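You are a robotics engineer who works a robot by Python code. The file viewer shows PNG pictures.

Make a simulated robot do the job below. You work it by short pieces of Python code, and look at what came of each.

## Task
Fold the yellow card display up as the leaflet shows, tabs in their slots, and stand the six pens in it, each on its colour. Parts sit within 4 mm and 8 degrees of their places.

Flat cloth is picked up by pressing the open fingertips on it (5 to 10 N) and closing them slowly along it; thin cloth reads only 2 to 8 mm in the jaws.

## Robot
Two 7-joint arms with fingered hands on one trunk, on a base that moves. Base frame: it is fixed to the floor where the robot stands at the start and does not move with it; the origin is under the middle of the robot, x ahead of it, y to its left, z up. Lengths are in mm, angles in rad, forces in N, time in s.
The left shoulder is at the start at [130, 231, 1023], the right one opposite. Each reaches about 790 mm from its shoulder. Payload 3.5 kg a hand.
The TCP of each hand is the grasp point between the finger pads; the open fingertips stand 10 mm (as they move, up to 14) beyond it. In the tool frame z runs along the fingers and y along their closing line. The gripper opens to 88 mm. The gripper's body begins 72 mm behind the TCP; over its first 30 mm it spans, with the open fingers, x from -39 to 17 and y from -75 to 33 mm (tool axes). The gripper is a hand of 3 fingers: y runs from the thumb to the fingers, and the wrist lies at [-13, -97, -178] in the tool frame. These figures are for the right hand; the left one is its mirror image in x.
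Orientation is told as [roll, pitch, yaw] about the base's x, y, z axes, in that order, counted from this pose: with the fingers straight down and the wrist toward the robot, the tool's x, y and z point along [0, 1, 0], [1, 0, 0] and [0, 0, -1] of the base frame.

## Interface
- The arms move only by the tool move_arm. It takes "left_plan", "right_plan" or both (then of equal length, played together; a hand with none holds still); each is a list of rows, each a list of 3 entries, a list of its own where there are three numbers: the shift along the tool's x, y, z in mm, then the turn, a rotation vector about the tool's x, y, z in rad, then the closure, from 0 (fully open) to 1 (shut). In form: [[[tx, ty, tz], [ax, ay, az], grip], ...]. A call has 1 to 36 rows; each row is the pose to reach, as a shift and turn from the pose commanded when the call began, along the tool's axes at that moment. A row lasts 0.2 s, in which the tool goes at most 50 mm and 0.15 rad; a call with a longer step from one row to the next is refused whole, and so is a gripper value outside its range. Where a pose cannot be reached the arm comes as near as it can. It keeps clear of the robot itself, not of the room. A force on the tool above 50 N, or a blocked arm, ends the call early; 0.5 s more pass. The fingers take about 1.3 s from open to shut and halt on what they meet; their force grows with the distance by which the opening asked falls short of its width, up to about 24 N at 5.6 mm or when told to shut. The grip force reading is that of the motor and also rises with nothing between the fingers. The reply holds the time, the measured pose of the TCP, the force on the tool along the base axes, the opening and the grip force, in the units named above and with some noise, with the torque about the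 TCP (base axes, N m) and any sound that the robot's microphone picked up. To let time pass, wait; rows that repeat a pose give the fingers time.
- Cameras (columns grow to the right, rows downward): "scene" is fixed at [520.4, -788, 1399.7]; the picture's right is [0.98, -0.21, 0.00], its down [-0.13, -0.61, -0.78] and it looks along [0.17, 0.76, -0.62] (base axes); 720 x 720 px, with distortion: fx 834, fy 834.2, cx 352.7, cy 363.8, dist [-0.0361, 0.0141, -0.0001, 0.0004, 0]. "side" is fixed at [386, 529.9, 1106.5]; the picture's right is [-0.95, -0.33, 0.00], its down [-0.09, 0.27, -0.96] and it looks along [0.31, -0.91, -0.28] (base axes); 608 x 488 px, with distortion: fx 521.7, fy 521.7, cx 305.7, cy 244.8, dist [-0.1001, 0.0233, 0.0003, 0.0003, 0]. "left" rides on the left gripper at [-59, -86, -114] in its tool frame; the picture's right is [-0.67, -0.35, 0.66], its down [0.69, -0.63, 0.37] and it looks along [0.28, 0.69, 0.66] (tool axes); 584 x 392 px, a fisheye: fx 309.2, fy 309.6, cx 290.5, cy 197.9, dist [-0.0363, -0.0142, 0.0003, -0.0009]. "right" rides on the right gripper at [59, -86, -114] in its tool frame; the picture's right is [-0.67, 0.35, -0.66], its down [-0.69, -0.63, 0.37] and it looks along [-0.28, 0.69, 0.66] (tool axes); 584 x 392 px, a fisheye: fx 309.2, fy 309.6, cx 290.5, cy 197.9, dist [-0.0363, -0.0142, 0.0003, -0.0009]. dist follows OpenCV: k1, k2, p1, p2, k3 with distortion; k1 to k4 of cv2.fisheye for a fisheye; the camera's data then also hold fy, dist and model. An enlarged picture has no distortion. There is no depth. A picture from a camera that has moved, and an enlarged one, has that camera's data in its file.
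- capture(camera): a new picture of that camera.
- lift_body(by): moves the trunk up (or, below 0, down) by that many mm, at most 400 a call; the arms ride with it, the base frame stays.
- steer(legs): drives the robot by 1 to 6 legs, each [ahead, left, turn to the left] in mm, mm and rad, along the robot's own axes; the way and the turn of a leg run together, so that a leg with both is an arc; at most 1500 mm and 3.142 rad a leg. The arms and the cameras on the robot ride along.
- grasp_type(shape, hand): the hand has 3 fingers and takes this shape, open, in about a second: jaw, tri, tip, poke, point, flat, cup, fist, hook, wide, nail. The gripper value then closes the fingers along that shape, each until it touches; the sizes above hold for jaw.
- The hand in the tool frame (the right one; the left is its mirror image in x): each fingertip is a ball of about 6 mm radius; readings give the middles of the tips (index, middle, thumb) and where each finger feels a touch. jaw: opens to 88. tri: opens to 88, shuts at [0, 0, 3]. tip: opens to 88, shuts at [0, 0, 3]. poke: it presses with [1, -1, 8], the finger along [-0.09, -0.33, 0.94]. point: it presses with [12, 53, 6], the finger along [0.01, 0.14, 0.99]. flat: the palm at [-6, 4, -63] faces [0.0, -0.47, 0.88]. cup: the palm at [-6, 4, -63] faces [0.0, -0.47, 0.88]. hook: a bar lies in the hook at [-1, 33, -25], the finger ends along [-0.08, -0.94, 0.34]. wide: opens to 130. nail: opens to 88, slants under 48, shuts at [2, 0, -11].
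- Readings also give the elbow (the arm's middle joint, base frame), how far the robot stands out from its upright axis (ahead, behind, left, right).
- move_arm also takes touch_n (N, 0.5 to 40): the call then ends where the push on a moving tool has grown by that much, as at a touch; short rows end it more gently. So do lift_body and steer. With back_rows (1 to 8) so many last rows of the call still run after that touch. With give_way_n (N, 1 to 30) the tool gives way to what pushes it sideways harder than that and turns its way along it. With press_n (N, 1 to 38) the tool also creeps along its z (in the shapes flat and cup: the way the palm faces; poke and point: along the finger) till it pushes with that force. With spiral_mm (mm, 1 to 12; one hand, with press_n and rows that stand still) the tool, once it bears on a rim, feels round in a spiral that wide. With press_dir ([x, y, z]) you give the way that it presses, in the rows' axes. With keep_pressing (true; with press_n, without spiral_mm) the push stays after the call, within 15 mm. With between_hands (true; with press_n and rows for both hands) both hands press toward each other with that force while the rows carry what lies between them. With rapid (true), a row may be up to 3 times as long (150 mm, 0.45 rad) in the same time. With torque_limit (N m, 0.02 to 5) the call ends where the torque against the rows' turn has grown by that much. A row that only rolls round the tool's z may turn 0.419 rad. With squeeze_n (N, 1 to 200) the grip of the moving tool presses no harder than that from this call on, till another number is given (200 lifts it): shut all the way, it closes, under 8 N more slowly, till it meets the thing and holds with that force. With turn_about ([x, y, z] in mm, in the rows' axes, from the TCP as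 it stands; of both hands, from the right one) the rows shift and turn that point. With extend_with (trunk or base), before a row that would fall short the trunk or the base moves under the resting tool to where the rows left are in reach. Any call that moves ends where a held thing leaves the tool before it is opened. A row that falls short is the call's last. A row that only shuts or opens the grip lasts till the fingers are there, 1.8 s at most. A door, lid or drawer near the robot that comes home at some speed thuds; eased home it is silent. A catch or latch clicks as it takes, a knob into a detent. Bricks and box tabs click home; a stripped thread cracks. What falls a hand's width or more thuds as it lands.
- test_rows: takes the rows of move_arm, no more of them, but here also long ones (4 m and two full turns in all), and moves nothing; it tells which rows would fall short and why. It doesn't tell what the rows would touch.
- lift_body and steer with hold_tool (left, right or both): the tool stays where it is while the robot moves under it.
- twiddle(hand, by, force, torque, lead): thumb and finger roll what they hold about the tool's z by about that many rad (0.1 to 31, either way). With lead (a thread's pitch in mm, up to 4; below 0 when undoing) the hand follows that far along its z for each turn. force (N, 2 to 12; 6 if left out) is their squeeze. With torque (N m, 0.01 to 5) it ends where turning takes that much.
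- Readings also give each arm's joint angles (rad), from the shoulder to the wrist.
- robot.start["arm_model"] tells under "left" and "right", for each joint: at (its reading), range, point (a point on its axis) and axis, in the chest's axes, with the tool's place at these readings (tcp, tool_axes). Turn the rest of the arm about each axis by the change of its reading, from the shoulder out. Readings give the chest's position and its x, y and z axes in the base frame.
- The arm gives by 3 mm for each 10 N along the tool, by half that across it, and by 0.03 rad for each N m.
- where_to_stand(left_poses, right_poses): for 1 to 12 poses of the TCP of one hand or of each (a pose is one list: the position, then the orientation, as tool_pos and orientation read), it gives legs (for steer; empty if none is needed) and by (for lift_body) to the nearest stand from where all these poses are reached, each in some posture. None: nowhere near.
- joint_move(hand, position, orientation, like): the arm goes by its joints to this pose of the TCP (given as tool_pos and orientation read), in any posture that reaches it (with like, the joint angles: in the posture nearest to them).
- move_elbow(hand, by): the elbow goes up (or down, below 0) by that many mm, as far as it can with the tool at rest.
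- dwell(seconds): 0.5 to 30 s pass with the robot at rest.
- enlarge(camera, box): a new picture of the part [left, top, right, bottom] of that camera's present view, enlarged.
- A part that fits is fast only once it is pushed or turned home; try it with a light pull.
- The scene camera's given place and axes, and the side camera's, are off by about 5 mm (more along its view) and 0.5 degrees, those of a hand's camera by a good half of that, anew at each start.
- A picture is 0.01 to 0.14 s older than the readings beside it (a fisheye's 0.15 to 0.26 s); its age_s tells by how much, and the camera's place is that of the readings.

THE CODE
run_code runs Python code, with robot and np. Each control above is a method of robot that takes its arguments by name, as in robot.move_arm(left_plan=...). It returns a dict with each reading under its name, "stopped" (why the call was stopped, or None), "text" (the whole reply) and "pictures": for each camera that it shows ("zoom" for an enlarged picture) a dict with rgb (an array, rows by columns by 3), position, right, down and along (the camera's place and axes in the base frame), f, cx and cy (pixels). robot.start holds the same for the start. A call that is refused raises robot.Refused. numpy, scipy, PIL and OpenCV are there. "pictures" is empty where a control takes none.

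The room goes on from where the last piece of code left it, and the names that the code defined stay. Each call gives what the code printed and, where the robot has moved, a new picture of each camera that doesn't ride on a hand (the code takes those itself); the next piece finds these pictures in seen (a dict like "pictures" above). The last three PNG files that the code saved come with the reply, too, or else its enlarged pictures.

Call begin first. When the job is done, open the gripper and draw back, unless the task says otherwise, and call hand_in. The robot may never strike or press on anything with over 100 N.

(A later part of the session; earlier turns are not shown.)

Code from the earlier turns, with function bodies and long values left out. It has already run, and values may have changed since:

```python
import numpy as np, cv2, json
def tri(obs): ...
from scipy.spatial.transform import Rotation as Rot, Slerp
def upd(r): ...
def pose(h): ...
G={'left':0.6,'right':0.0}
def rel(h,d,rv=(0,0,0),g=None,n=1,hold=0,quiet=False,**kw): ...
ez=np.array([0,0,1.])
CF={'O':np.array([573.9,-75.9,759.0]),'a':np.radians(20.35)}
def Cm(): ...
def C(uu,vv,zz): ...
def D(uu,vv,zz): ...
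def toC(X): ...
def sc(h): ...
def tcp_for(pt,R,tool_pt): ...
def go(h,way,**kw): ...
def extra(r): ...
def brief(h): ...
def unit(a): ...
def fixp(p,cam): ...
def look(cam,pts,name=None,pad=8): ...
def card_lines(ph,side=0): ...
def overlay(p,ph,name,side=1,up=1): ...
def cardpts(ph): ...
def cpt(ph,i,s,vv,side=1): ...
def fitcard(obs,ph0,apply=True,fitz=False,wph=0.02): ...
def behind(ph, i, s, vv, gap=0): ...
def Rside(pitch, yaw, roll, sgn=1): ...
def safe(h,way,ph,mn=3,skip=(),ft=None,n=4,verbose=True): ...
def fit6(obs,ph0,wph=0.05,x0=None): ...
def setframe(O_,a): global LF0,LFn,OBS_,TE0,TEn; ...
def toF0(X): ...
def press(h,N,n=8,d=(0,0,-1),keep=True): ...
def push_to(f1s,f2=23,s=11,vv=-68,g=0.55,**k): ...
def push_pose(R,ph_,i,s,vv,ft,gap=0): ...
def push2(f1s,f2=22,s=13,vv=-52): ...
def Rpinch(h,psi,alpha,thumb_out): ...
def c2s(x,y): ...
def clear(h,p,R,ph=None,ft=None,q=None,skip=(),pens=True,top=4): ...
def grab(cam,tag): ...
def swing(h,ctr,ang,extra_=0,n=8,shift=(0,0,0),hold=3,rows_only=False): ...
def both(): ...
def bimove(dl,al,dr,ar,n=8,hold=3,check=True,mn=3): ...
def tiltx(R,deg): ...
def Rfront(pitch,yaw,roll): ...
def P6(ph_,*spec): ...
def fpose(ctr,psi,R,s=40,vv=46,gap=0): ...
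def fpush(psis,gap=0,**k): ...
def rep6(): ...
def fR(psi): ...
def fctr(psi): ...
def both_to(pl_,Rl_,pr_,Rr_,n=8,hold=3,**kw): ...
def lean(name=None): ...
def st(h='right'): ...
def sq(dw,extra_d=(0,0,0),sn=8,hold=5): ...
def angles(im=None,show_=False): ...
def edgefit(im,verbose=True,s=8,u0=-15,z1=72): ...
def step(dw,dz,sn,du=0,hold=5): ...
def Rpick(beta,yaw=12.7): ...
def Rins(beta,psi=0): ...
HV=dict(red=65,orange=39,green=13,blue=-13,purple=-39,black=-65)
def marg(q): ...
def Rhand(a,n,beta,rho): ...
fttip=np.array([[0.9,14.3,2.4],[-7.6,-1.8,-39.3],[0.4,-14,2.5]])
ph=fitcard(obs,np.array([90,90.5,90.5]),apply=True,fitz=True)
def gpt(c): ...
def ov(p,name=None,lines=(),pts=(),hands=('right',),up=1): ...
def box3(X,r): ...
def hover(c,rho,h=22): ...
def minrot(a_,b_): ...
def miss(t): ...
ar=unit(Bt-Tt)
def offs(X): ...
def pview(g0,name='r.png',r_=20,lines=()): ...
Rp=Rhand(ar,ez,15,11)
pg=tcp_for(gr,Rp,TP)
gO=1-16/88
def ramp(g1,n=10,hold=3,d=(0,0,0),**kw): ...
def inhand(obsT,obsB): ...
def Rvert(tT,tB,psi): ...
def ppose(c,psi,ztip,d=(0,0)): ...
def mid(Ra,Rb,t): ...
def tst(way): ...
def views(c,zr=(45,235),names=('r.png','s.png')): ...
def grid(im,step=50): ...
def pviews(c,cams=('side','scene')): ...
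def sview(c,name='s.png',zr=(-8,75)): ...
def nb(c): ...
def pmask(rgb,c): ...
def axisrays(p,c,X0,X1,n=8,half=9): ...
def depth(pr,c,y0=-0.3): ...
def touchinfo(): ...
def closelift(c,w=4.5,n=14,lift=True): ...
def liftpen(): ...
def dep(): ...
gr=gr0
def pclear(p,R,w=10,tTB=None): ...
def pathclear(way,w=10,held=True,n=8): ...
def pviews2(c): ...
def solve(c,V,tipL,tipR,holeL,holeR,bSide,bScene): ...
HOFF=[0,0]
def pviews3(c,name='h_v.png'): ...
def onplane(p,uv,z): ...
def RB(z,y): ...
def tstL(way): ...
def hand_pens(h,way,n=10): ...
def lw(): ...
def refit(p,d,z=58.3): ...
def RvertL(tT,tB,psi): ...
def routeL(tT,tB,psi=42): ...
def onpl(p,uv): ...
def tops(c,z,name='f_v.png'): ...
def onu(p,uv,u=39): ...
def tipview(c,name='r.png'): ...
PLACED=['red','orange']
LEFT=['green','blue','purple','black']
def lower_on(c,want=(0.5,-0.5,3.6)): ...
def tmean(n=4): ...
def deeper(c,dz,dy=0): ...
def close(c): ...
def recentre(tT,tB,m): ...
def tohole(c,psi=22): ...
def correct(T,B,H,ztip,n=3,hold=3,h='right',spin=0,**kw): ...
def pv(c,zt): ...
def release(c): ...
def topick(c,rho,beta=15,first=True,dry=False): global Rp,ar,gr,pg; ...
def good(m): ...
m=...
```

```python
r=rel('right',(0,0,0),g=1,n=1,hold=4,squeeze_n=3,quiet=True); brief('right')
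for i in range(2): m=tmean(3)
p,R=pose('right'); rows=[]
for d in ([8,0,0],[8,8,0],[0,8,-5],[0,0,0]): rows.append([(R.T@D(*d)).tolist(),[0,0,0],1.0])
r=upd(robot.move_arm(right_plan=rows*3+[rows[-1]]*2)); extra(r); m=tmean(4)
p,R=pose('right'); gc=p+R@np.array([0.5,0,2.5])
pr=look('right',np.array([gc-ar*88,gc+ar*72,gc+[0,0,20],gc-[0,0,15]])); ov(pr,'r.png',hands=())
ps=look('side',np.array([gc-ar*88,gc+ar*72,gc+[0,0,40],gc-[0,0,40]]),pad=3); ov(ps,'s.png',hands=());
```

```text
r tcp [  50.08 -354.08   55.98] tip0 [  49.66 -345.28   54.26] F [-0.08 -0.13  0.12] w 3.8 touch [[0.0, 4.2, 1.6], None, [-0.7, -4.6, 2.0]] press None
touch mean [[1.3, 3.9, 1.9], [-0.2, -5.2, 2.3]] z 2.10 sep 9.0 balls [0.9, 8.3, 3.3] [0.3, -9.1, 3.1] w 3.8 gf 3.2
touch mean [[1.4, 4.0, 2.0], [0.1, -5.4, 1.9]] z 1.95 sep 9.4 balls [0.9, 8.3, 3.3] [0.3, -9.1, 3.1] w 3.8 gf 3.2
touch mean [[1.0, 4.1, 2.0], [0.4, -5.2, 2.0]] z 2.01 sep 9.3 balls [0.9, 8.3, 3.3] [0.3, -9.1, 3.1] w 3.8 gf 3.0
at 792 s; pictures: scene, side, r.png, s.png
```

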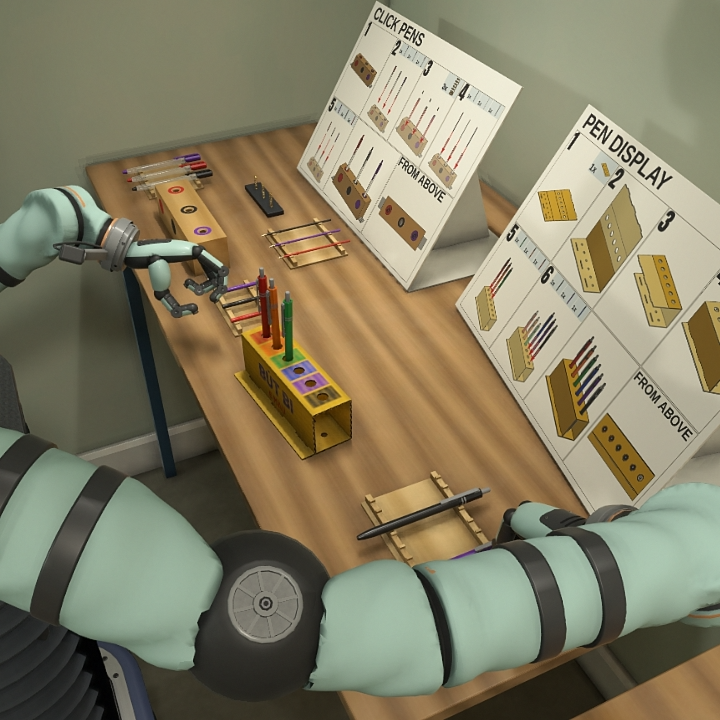

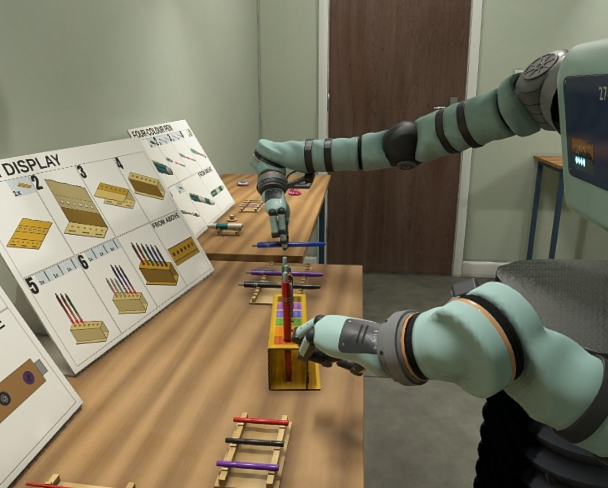

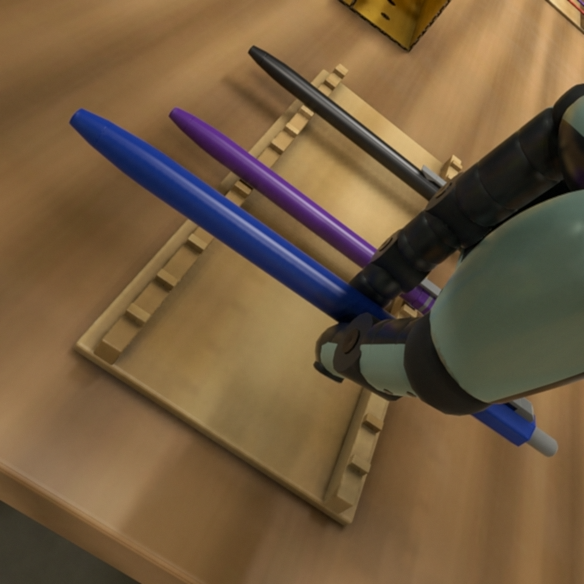

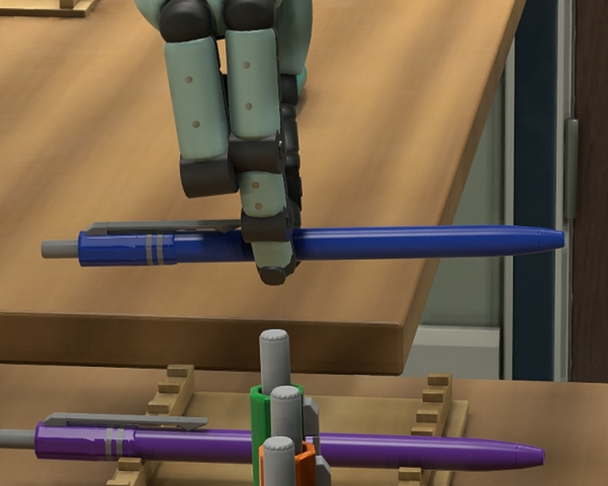

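```python
tT,tB=inhand([(pr,(75,117)),(ps,(564,240))],[(pr,(551,449)),(ps,(42,249))])
mm=m.copy(); mm[:,2]=1.3
tT,tB=recentre(tT,tB,mm); print(tT,tB)
for psi in (20,24): print(psi,pclear(*ppose('blue',psi,0)),pclear(*ppose('blue',psi,0),w=15),pclear(*ppose('blue',psi,30)),clear('right',*ppose('blue',psi,0),ph,ft=fttip,top=3))
if tohole('blue',25): V=pviews2('blue')
```

```text
tip [78.5 -3.8 13.6] [0.7, 0.7] btn [-65.7   3.8  -8.6] [0.4, 0.4] len 146.2 axis [-0.99  0.05 -0.15]
[78.55 -4.65 13.28] [-65.76   2.9   -8.92]
20 (np.float64(3.2), 'green', 'body', [1.0, 15.0, -1.0]) (np.float64(1.5), 'green', 'body', [1.0, 15.0, 1.0]) (np.float64(2.4), 'green', 'clip', [2.0, 20.0, -6.0]) [('camera/table', 7.0), ('thumbtip/p2', 14.0), ('index/p2', 14.0)]
24 (np.float64(3.9), 'green', 'body', [1.0, 13.0, 1.0]) (np.float64(2.2), 'green', 'body', [0.0, 14.0, 2.0]) (np.float64(3.8), 'green', 'clip', [1.0, 18.0, -4.0]) [('camera/table', 7.0), ('thumbtip/p2', 14.0), ('index/p2', 14.0)]
worst ('thumbtip/pens', 32.0) q [ 0.33  0.02 -0.1   2.02  1.58 -1.37 -1.92]
every row is in reach (np.float64(10.6), 'green', 'button', [0.0, 11.0, 2.0]) down: (np.float64(4.1), 'green', 'body', [1.0, 13.0, 1.0])
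bottom [('camera/table', 7.0), ('camera/pens', 11.0), ('thumbtip/p2', 14.0), ('index/p2', 14.0)]
right tcp [ 38.57 -11.11 156.48] tips [[38.3, -2.1, 154.8], [0.1, -32.4, 170.2], [43.1, -17.3, 155.4]] F [0.24 0.01 0.02] q [0.361, 0.23, -0.244, 2.039, 1.567, -1.115, -1.908] elb [-323.36 -250.36   64.78]
r tcp [ 38.57 -11.11 156.48] tip0 [ 38.31  -2.11 154.82] F [0.24 0.01 0.02] w 3.2 touch [[1.6, 5.1, 1.3], None, [1.1, -3.4, 0.1]] press None
worst ('camera/table', 7.0) q [ 0.27  0.17 -0.24  1.83  1.69 -1.08 -2.26]
descent safe True
hand pics (584, 584, 3) pred tip [273. 222.] [418. 371.]
fixed pics (720, 608, 3) pred btn [313. 158.] [358. 270.]
at 798 s; pictures: scene, side, h_v.png, f_v.png
```

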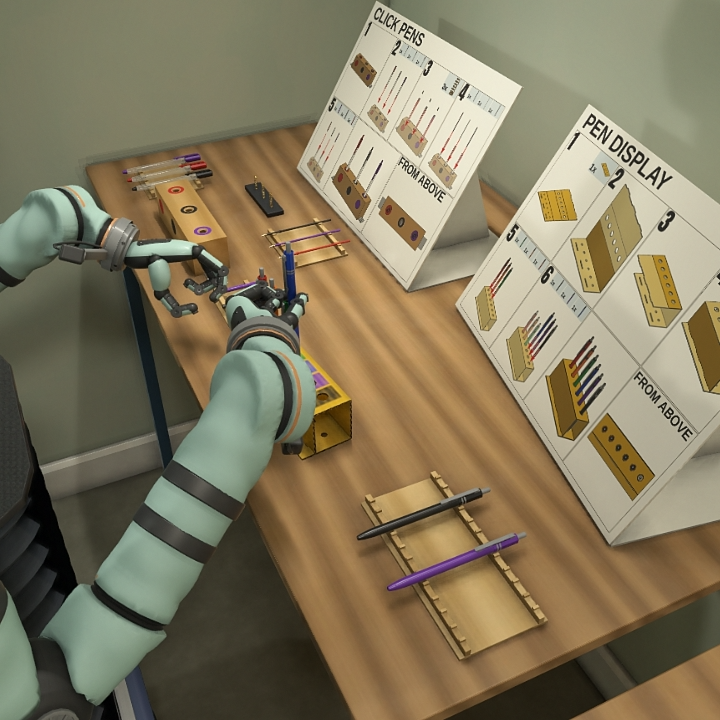

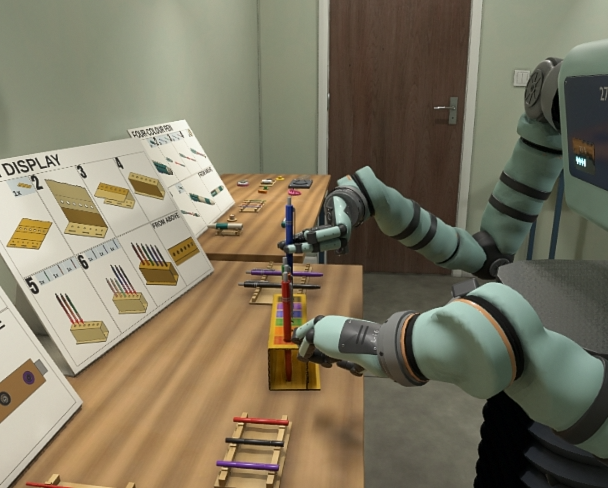

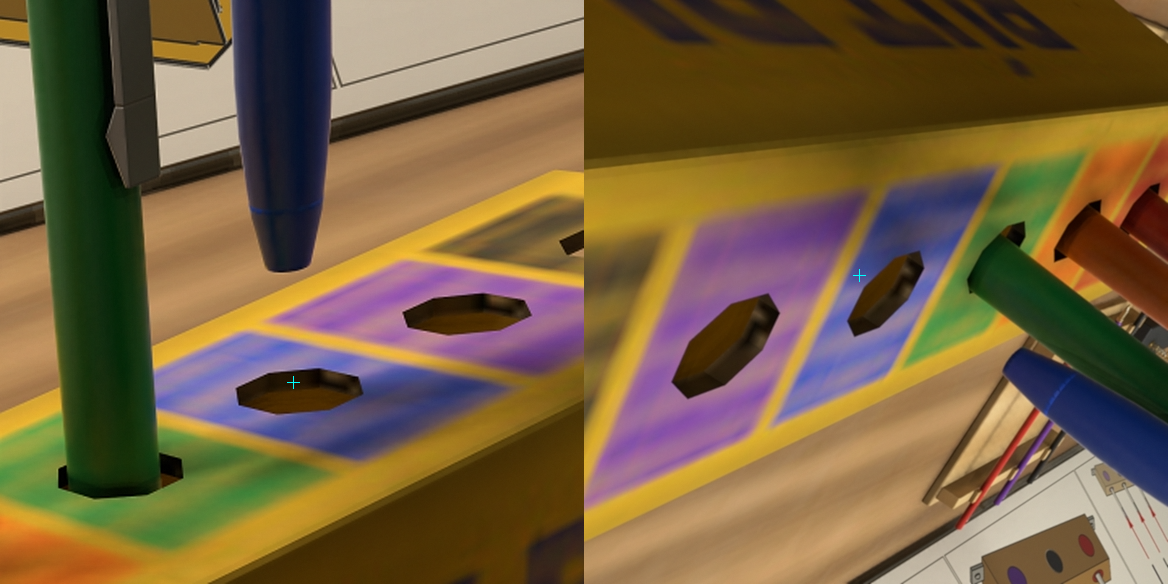

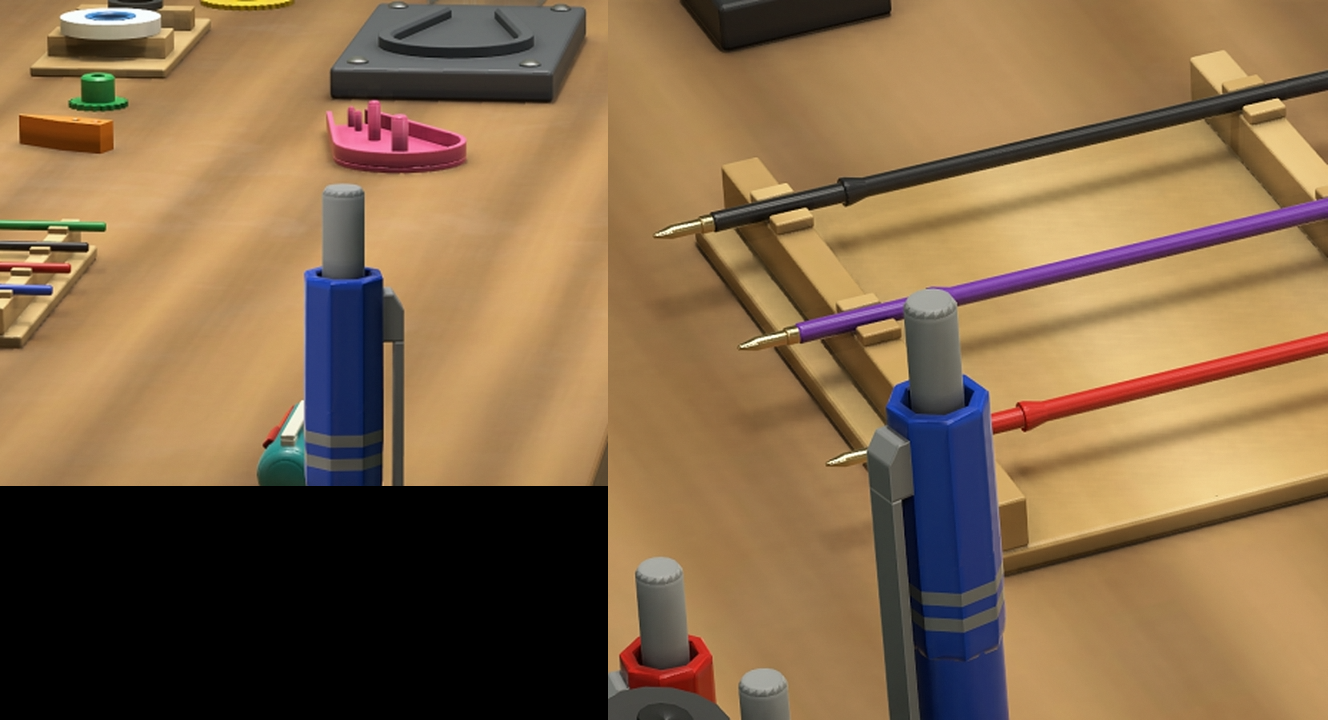

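```python
T,B,H=solve('blue',V,(289,266),(430,361),(299,391),(302,293),(343,190),(322,302))
assert abs(np.linalg.norm(B-T)-146)<3
def dive(T,B,H,zs,spin=0,hold=3,**kw):
    p,R=pose('right'); dR=Rot.from_rotvec(ez*np.radians(spin)).as_matrix()@minrot(B-T,ez); rv=R.T@Rot.from_matrix(dR).as_rotvec(); rows=[]
    for z in zs:
        pn=np.r_[H[:2],CF['O'][2]+z]+dR@(p-T); rows.append([(R.T@(pn-p)).tolist(),rv.tolist(),float(G['right'])])
    print('shift',(Cm().T@(pn-p)).round(1),'turn',np.degrees(Cm().T@R@rv).round(1))
    r=upd(robot.move_arm(right_plan=rows+[rows[-1]]*hold,**kw)); extra(r); brief('right'); return r
r=dive(T,B,H,[70,63,54,42,28,18],spin=3)
V=pv('blue',18)
pz=look('left',np.array([C(u,v,z) for u in(0,70) for v in (-90,90) for z in (0,165)]),'l.png')
```

```text
T [37.34 -9.66 74.85] [2.2, 2.2] H [ 38.51 -11.97  59.38] [2.0, 2.0] 
T rel [ 37.85 -10.45  73.8 ] B [ 36.69  -9.27 219.34] [0.2, 0.2] len 145.6
shift [  1.9  -3.1 -55.8] turn [0.5 0.5 3. ]
r tcp [ 41.21 -15.89  99.18] tip0 [40.22 -8.51 97.85] F [-0.37  0.01 -0.35] w 3.0 touch [[1.8, 4.9, -1.0], None, [0.9, -3.1, -2.1]] press None
at 800 s; pictures: scene, side, h_v.png, f_v.png, l.png
```

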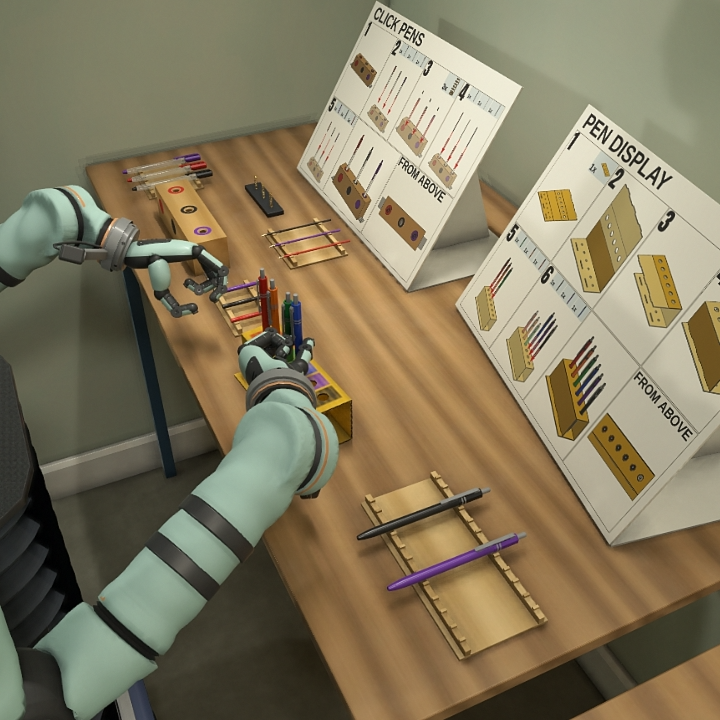

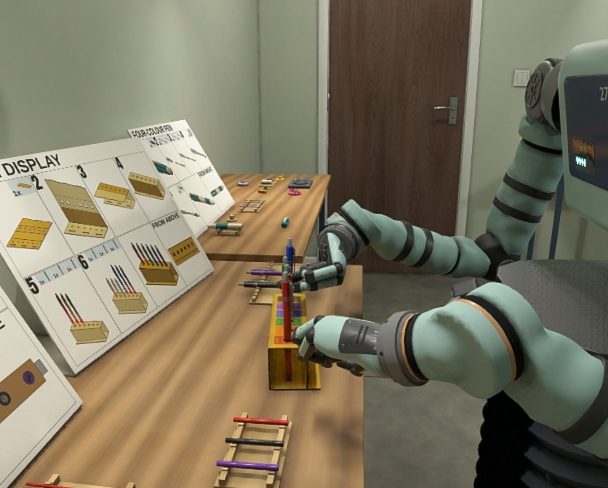

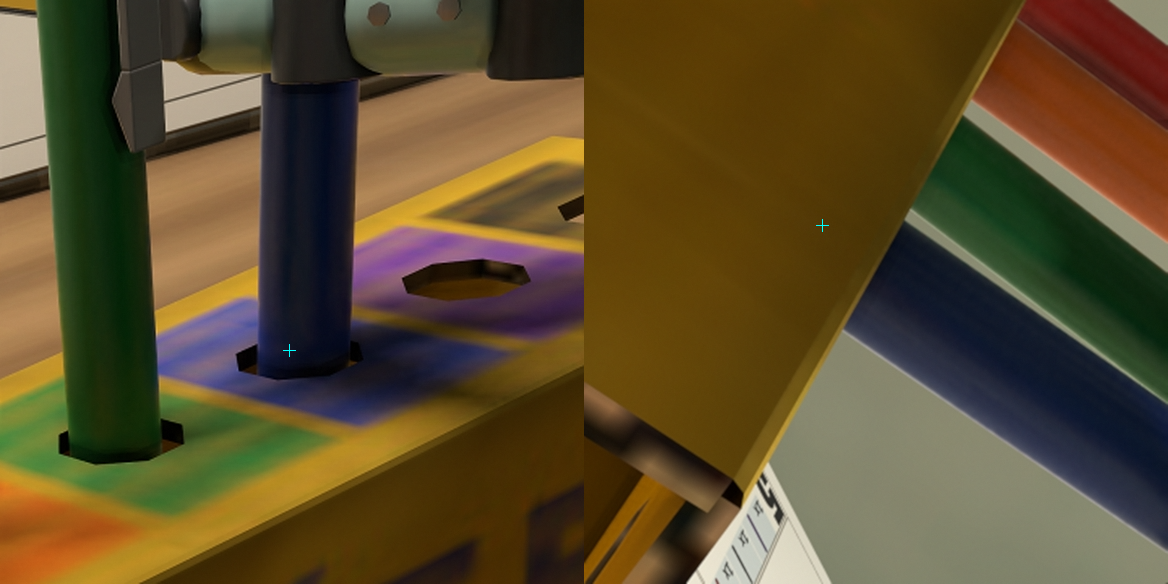

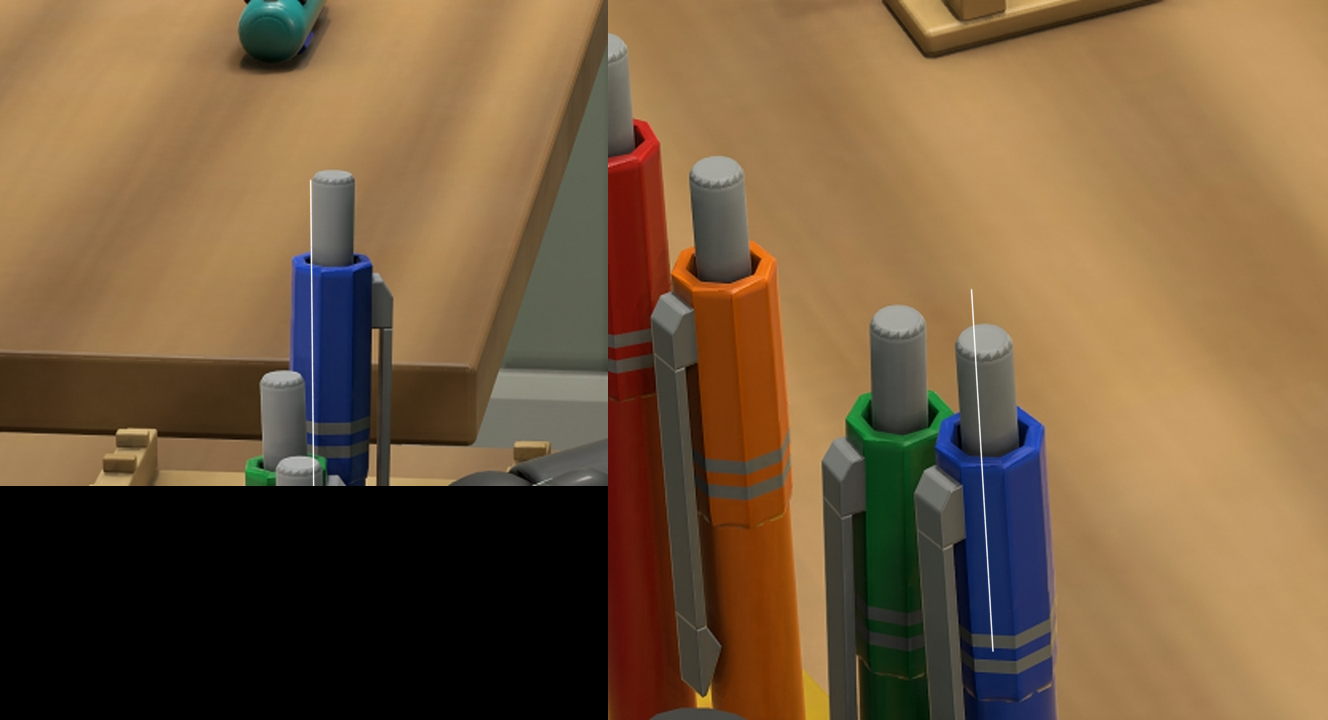

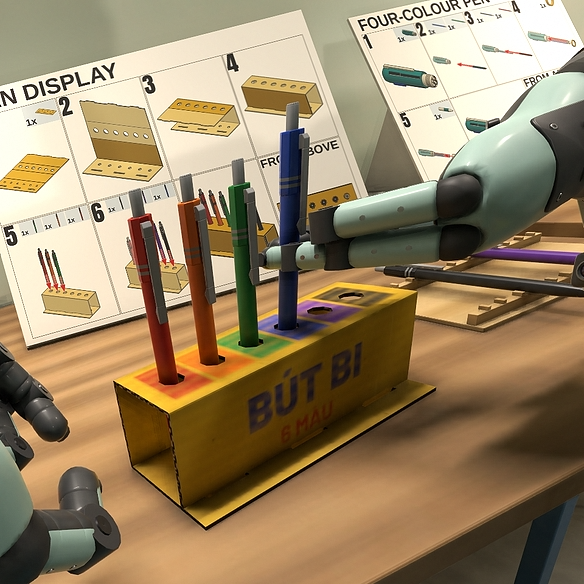

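```python
B,rB=tri([(V['side'],(333,177)),(V['scene'],(376,338))]); print(toC(B),rB)
V=pv('blue',16)
print(touchinfo())
```

```text
[ 36.75 -19.03 162.95] [0.3, 0.3]
[[1.8, 4.9, -1.0], None, [0.9, -3.1, -2.1]]
at 800 s; pictures: h_v.png, f_v.png
```

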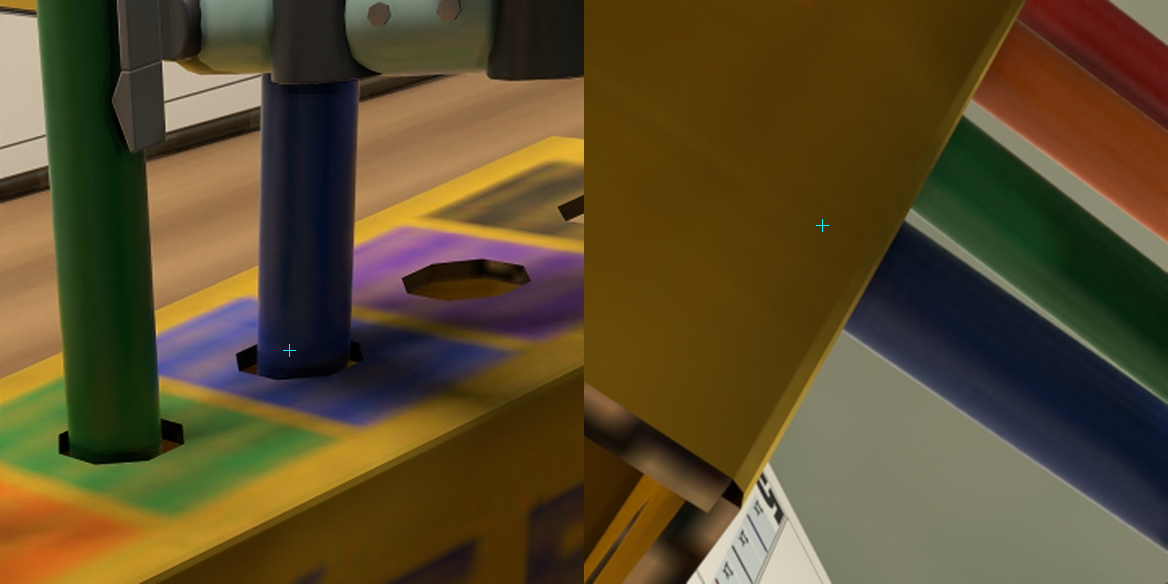

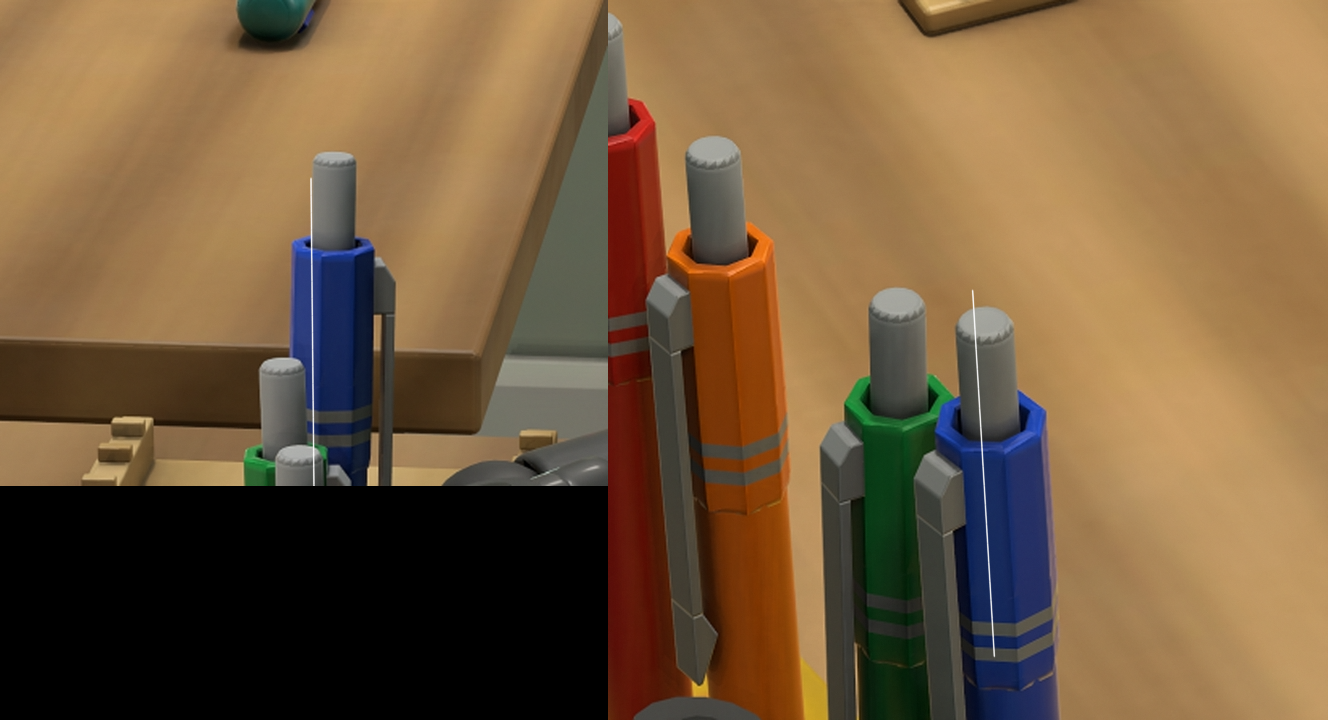

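```python
print(HOFF)
H=C(39+HOFF[0],HV['blue']+HOFF[1],58.3)
Hp=C(39,-13.6,58.3); a=unit(B-Hp); T=B-a*146.3; print(toC(T))
r=correct(T,B,H,8,n=6,hold=3); brief('right'); print(touchinfo())
V=pv('blue',8)
```

```text
[0, 0]
[ 39.89 -11.45  16.88]
shift [ 0.9  2.7 -8.8] turn [-3.   1.2  0. ]
r tcp [ 41.49 -13.65  91.58] tip0 [41.85 -7.43 89.85] F [ 0.31 -0.36  1.1 ] w 0.2 touch [[2.7, 7.5, -11.8], None, [1.5, -2.4, -3.3]] press None
[[2.7, 7.5, -11.8], None, [1.5, -2.4, -3.3]]
at 802 s; pictures: scene, side, h_v.png, f_v.png
```

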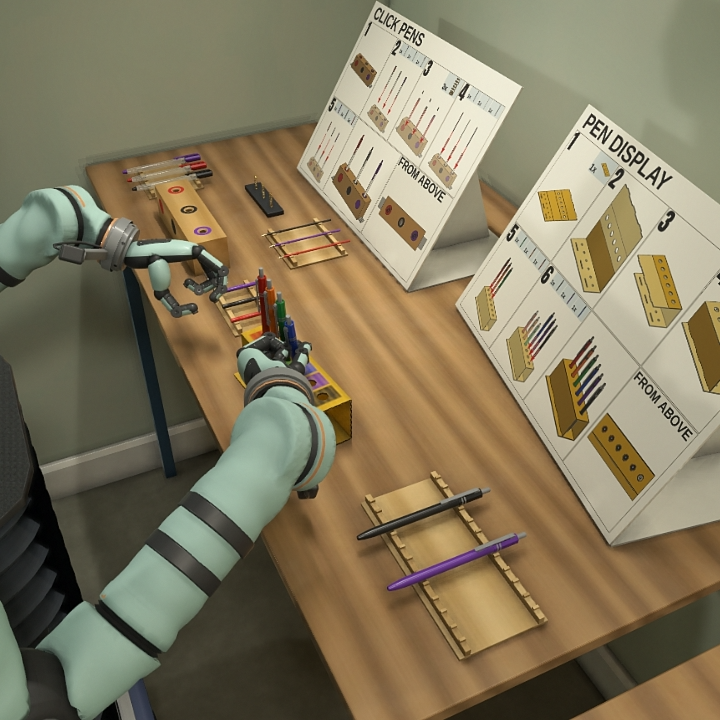

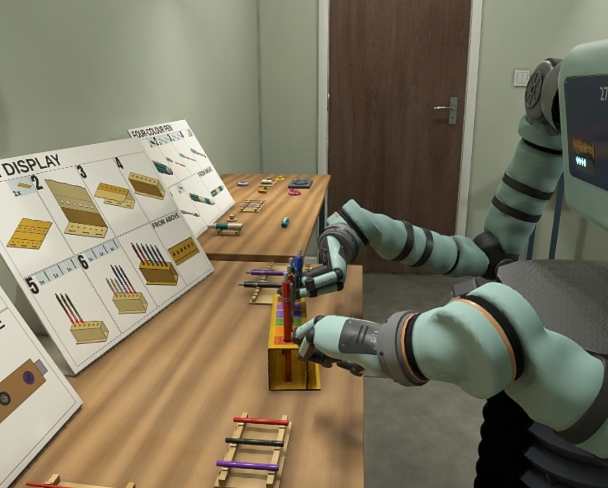

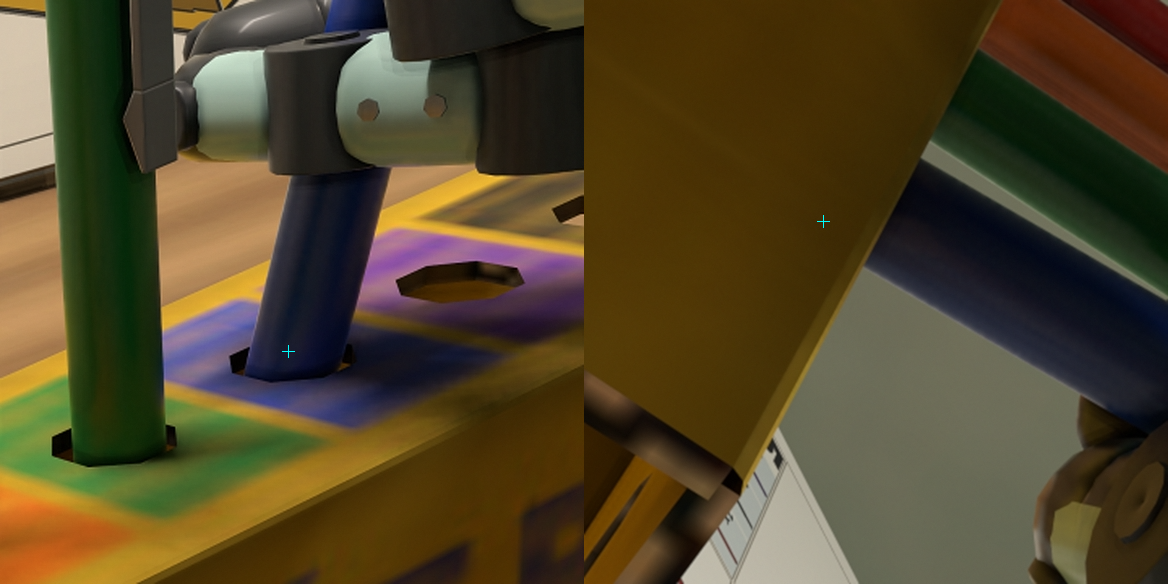

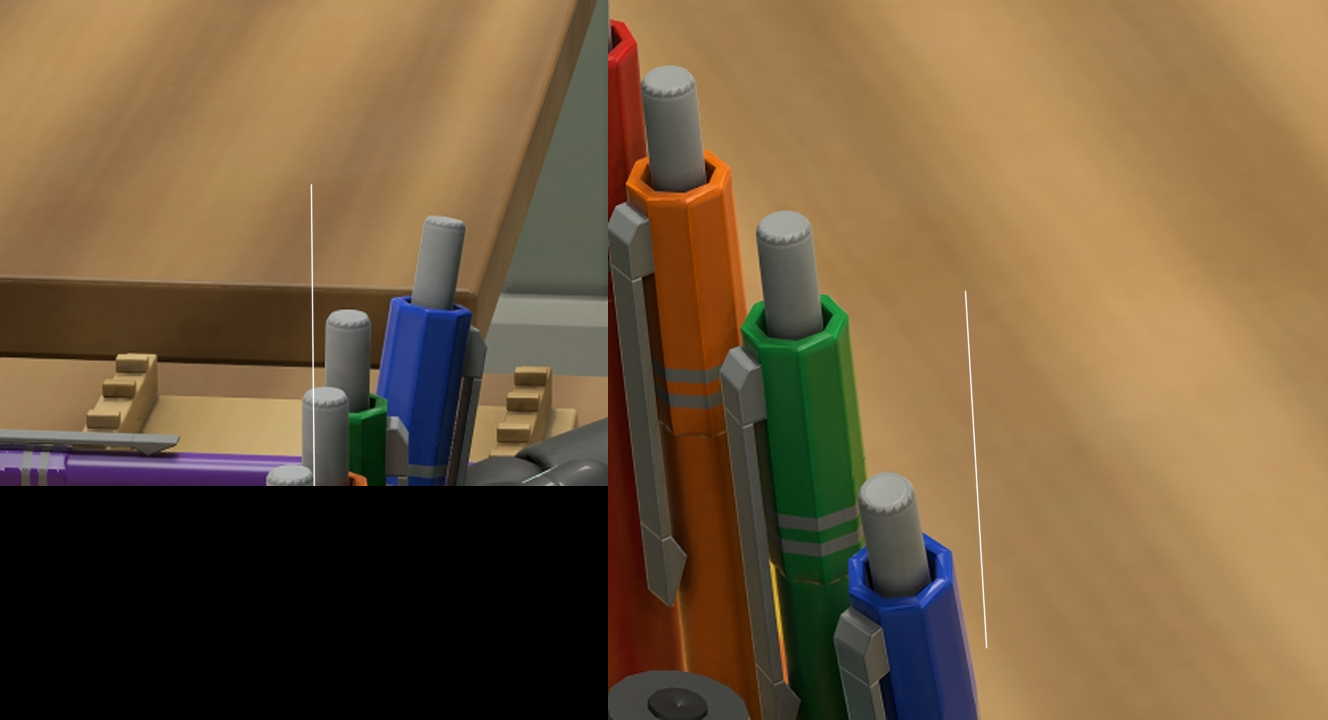

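```python
B,rB=tri([(V['side'],(445,220)),(V['scene'],(887-608,491))]); print(toC(B),rB)
Hp=C(39,-13,58.3); a=unit(B-Hp); T=B-a*146.3; print('tip',toC(T),'lean',np.degrees(np.arccos(a[2])))
r=upd(robot.dwell(seconds=0.5)); print(r['text'])
p,R=pose('right'); print(toC(p), (Cm().T@R).round(2))
pr=look('right',np.r_[box3(p,25),box3(Hp,10)],'r.png')
pl=look('left',np.r_[box3(p,25),box3(Hp,10)],'l.png')
ps=look('side',np.r_[box3(C(39,0,5),35),box3(Hp,30)],'s.png')
```

```text
[ 23.22 -26.09 145.69] [0.3, 0.3]
tip [48.94 -4.76  3.26] lean 13.20192567429993
time: 802.1
left_tool_pos: [523.1, 50.5, 827.2]
left_orientation: [-0.646, -0.339, 0.201]
left_contact_force: [0.2, -0.4, -0.2]
left_mean force: [0.21, 0.18, -0.21]
left_wrist_torque: [-0.01, -0.01, 0.01]
left_grip_width: 16.1
left_grasp_force: 0.0
left_shape: nail
left_fingertips: [[-1.5, 13.9, -9.7], [7.3, -3.7, -39.9], [-2.0, -15.6, -11.0]]
left_joint angles: [-0.054, 0.206, -0.072, 2.306, 0.929, -1.121, 0.569]
left_elbow: [97.9, 127.2, 820.1]
right_tool_pos: [615.8, -74.9, 849.8]
right_orientation: [-1.369, -0.028, 2.395]
right_contact_force: [-1.0, 0.2, 0.8]
right_mean force: [-0.22, -0.16, 0.14]
right_wrist_torque: [0.04, -0.01, -0.02]
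right_grip_width: 0.2
right_grasp_force: 3.2
right_shape: tip
right_fingertips: [[1.2, 5.3, 3.5], [-6.6, -2.2, -43.8], [0.0, -5.4, 1.5]]
right_touch: [[1.6, 6.4, -10.9], -, [1.4, -2.0, -2.6]]
right_joint angles: [0.33, 0.241, -0.265, 1.869, 1.693, -1.122, -2.129]
right_elbow: [342.5, -426.9, 823.9]
trunk travel left (down, up): [-195.0, 260.0]
robot x, y, heading: [139.5, -170.7, 0.221]
stands out: [499.0, 253.0, 356.0, 360.0]
chest position: [166.0, -165.9, 1116.6]
chest axes: [[0.9608, 0.2113, -0.1794], [-0.2148, 0.9767, -0.0001], [0.1752, 0.0387, 0.9838]]
[ 41.49 -13.65  91.58] [[-0.19 -0.46  0.87]
 [-0.07  0.89  0.46]
 [-0.98  0.03 -0.2 ]]
at 802 s; pictures: scene, side, r.png, l.png, s.png
```

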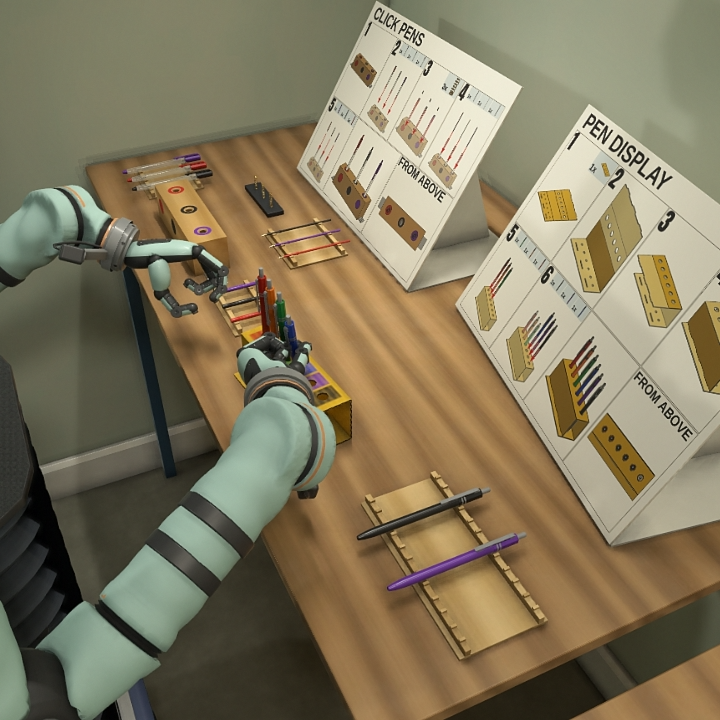

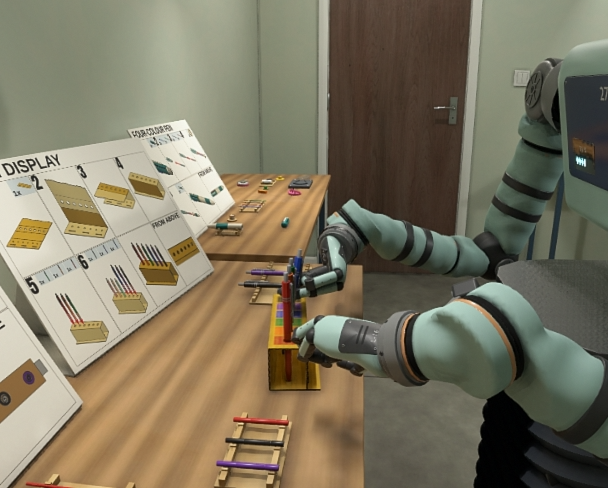

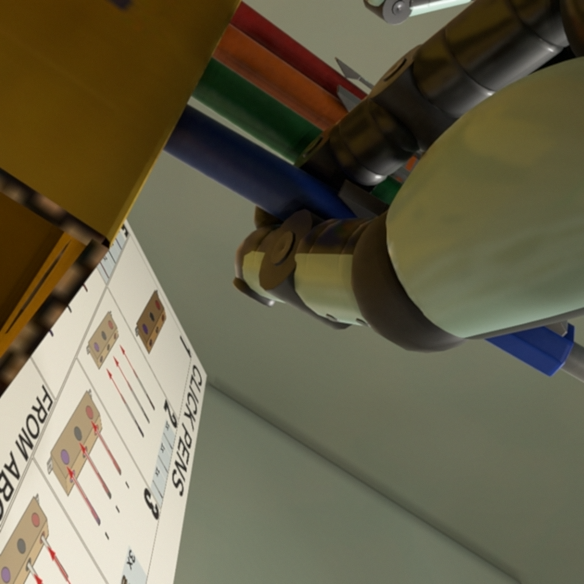

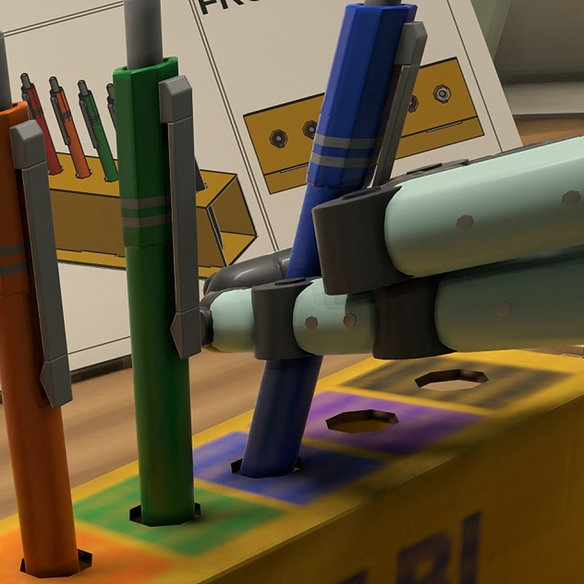

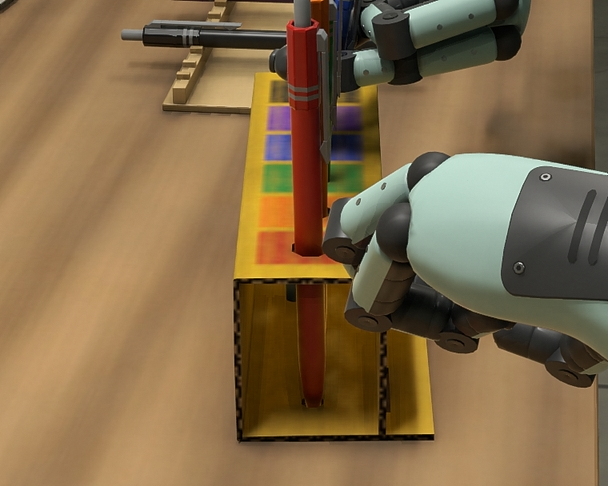

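```python
Bg,_=tri([(V['side'],(349,313)),(V['scene'],(783-608,228))]); print('green btn',toC(Bg),_)
r=ramp(1-17/88,n=12,hold=3); brief('right'); print(r['right_fingertips'])
V=pv('blue',3)
p,R=pose('right'); pl=look('left',np.r_[box3(p,25),box3(Hp,10)],'l.png')
```

```text
green btn [ 34.53  14.57 146.88] [0.1, 0.1]
t 805.7 gf 0.0 r tcp [ 41.52 -13.55  91.58] tip0 [37.88 -0.08 90.53] F [-0.09  0.15  0.02] w 17.2 touch None press None
    [0.8, 13.6, 3.2] [0.1, -14.8, 2.2]
r tcp [ 41.52 -13.55  91.58] tip0 [37.88 -0.08 90.53] F [-0.09  0.15  0.02] w 17.2 touch None press None
[[0.8, 13.6, 3.2], [-7.5, -2.6, -40.0], [0.1, -14.8, 2.2]]
at 806 s; pictures: scene, side, h_v.png, f_v.png, l.png
```

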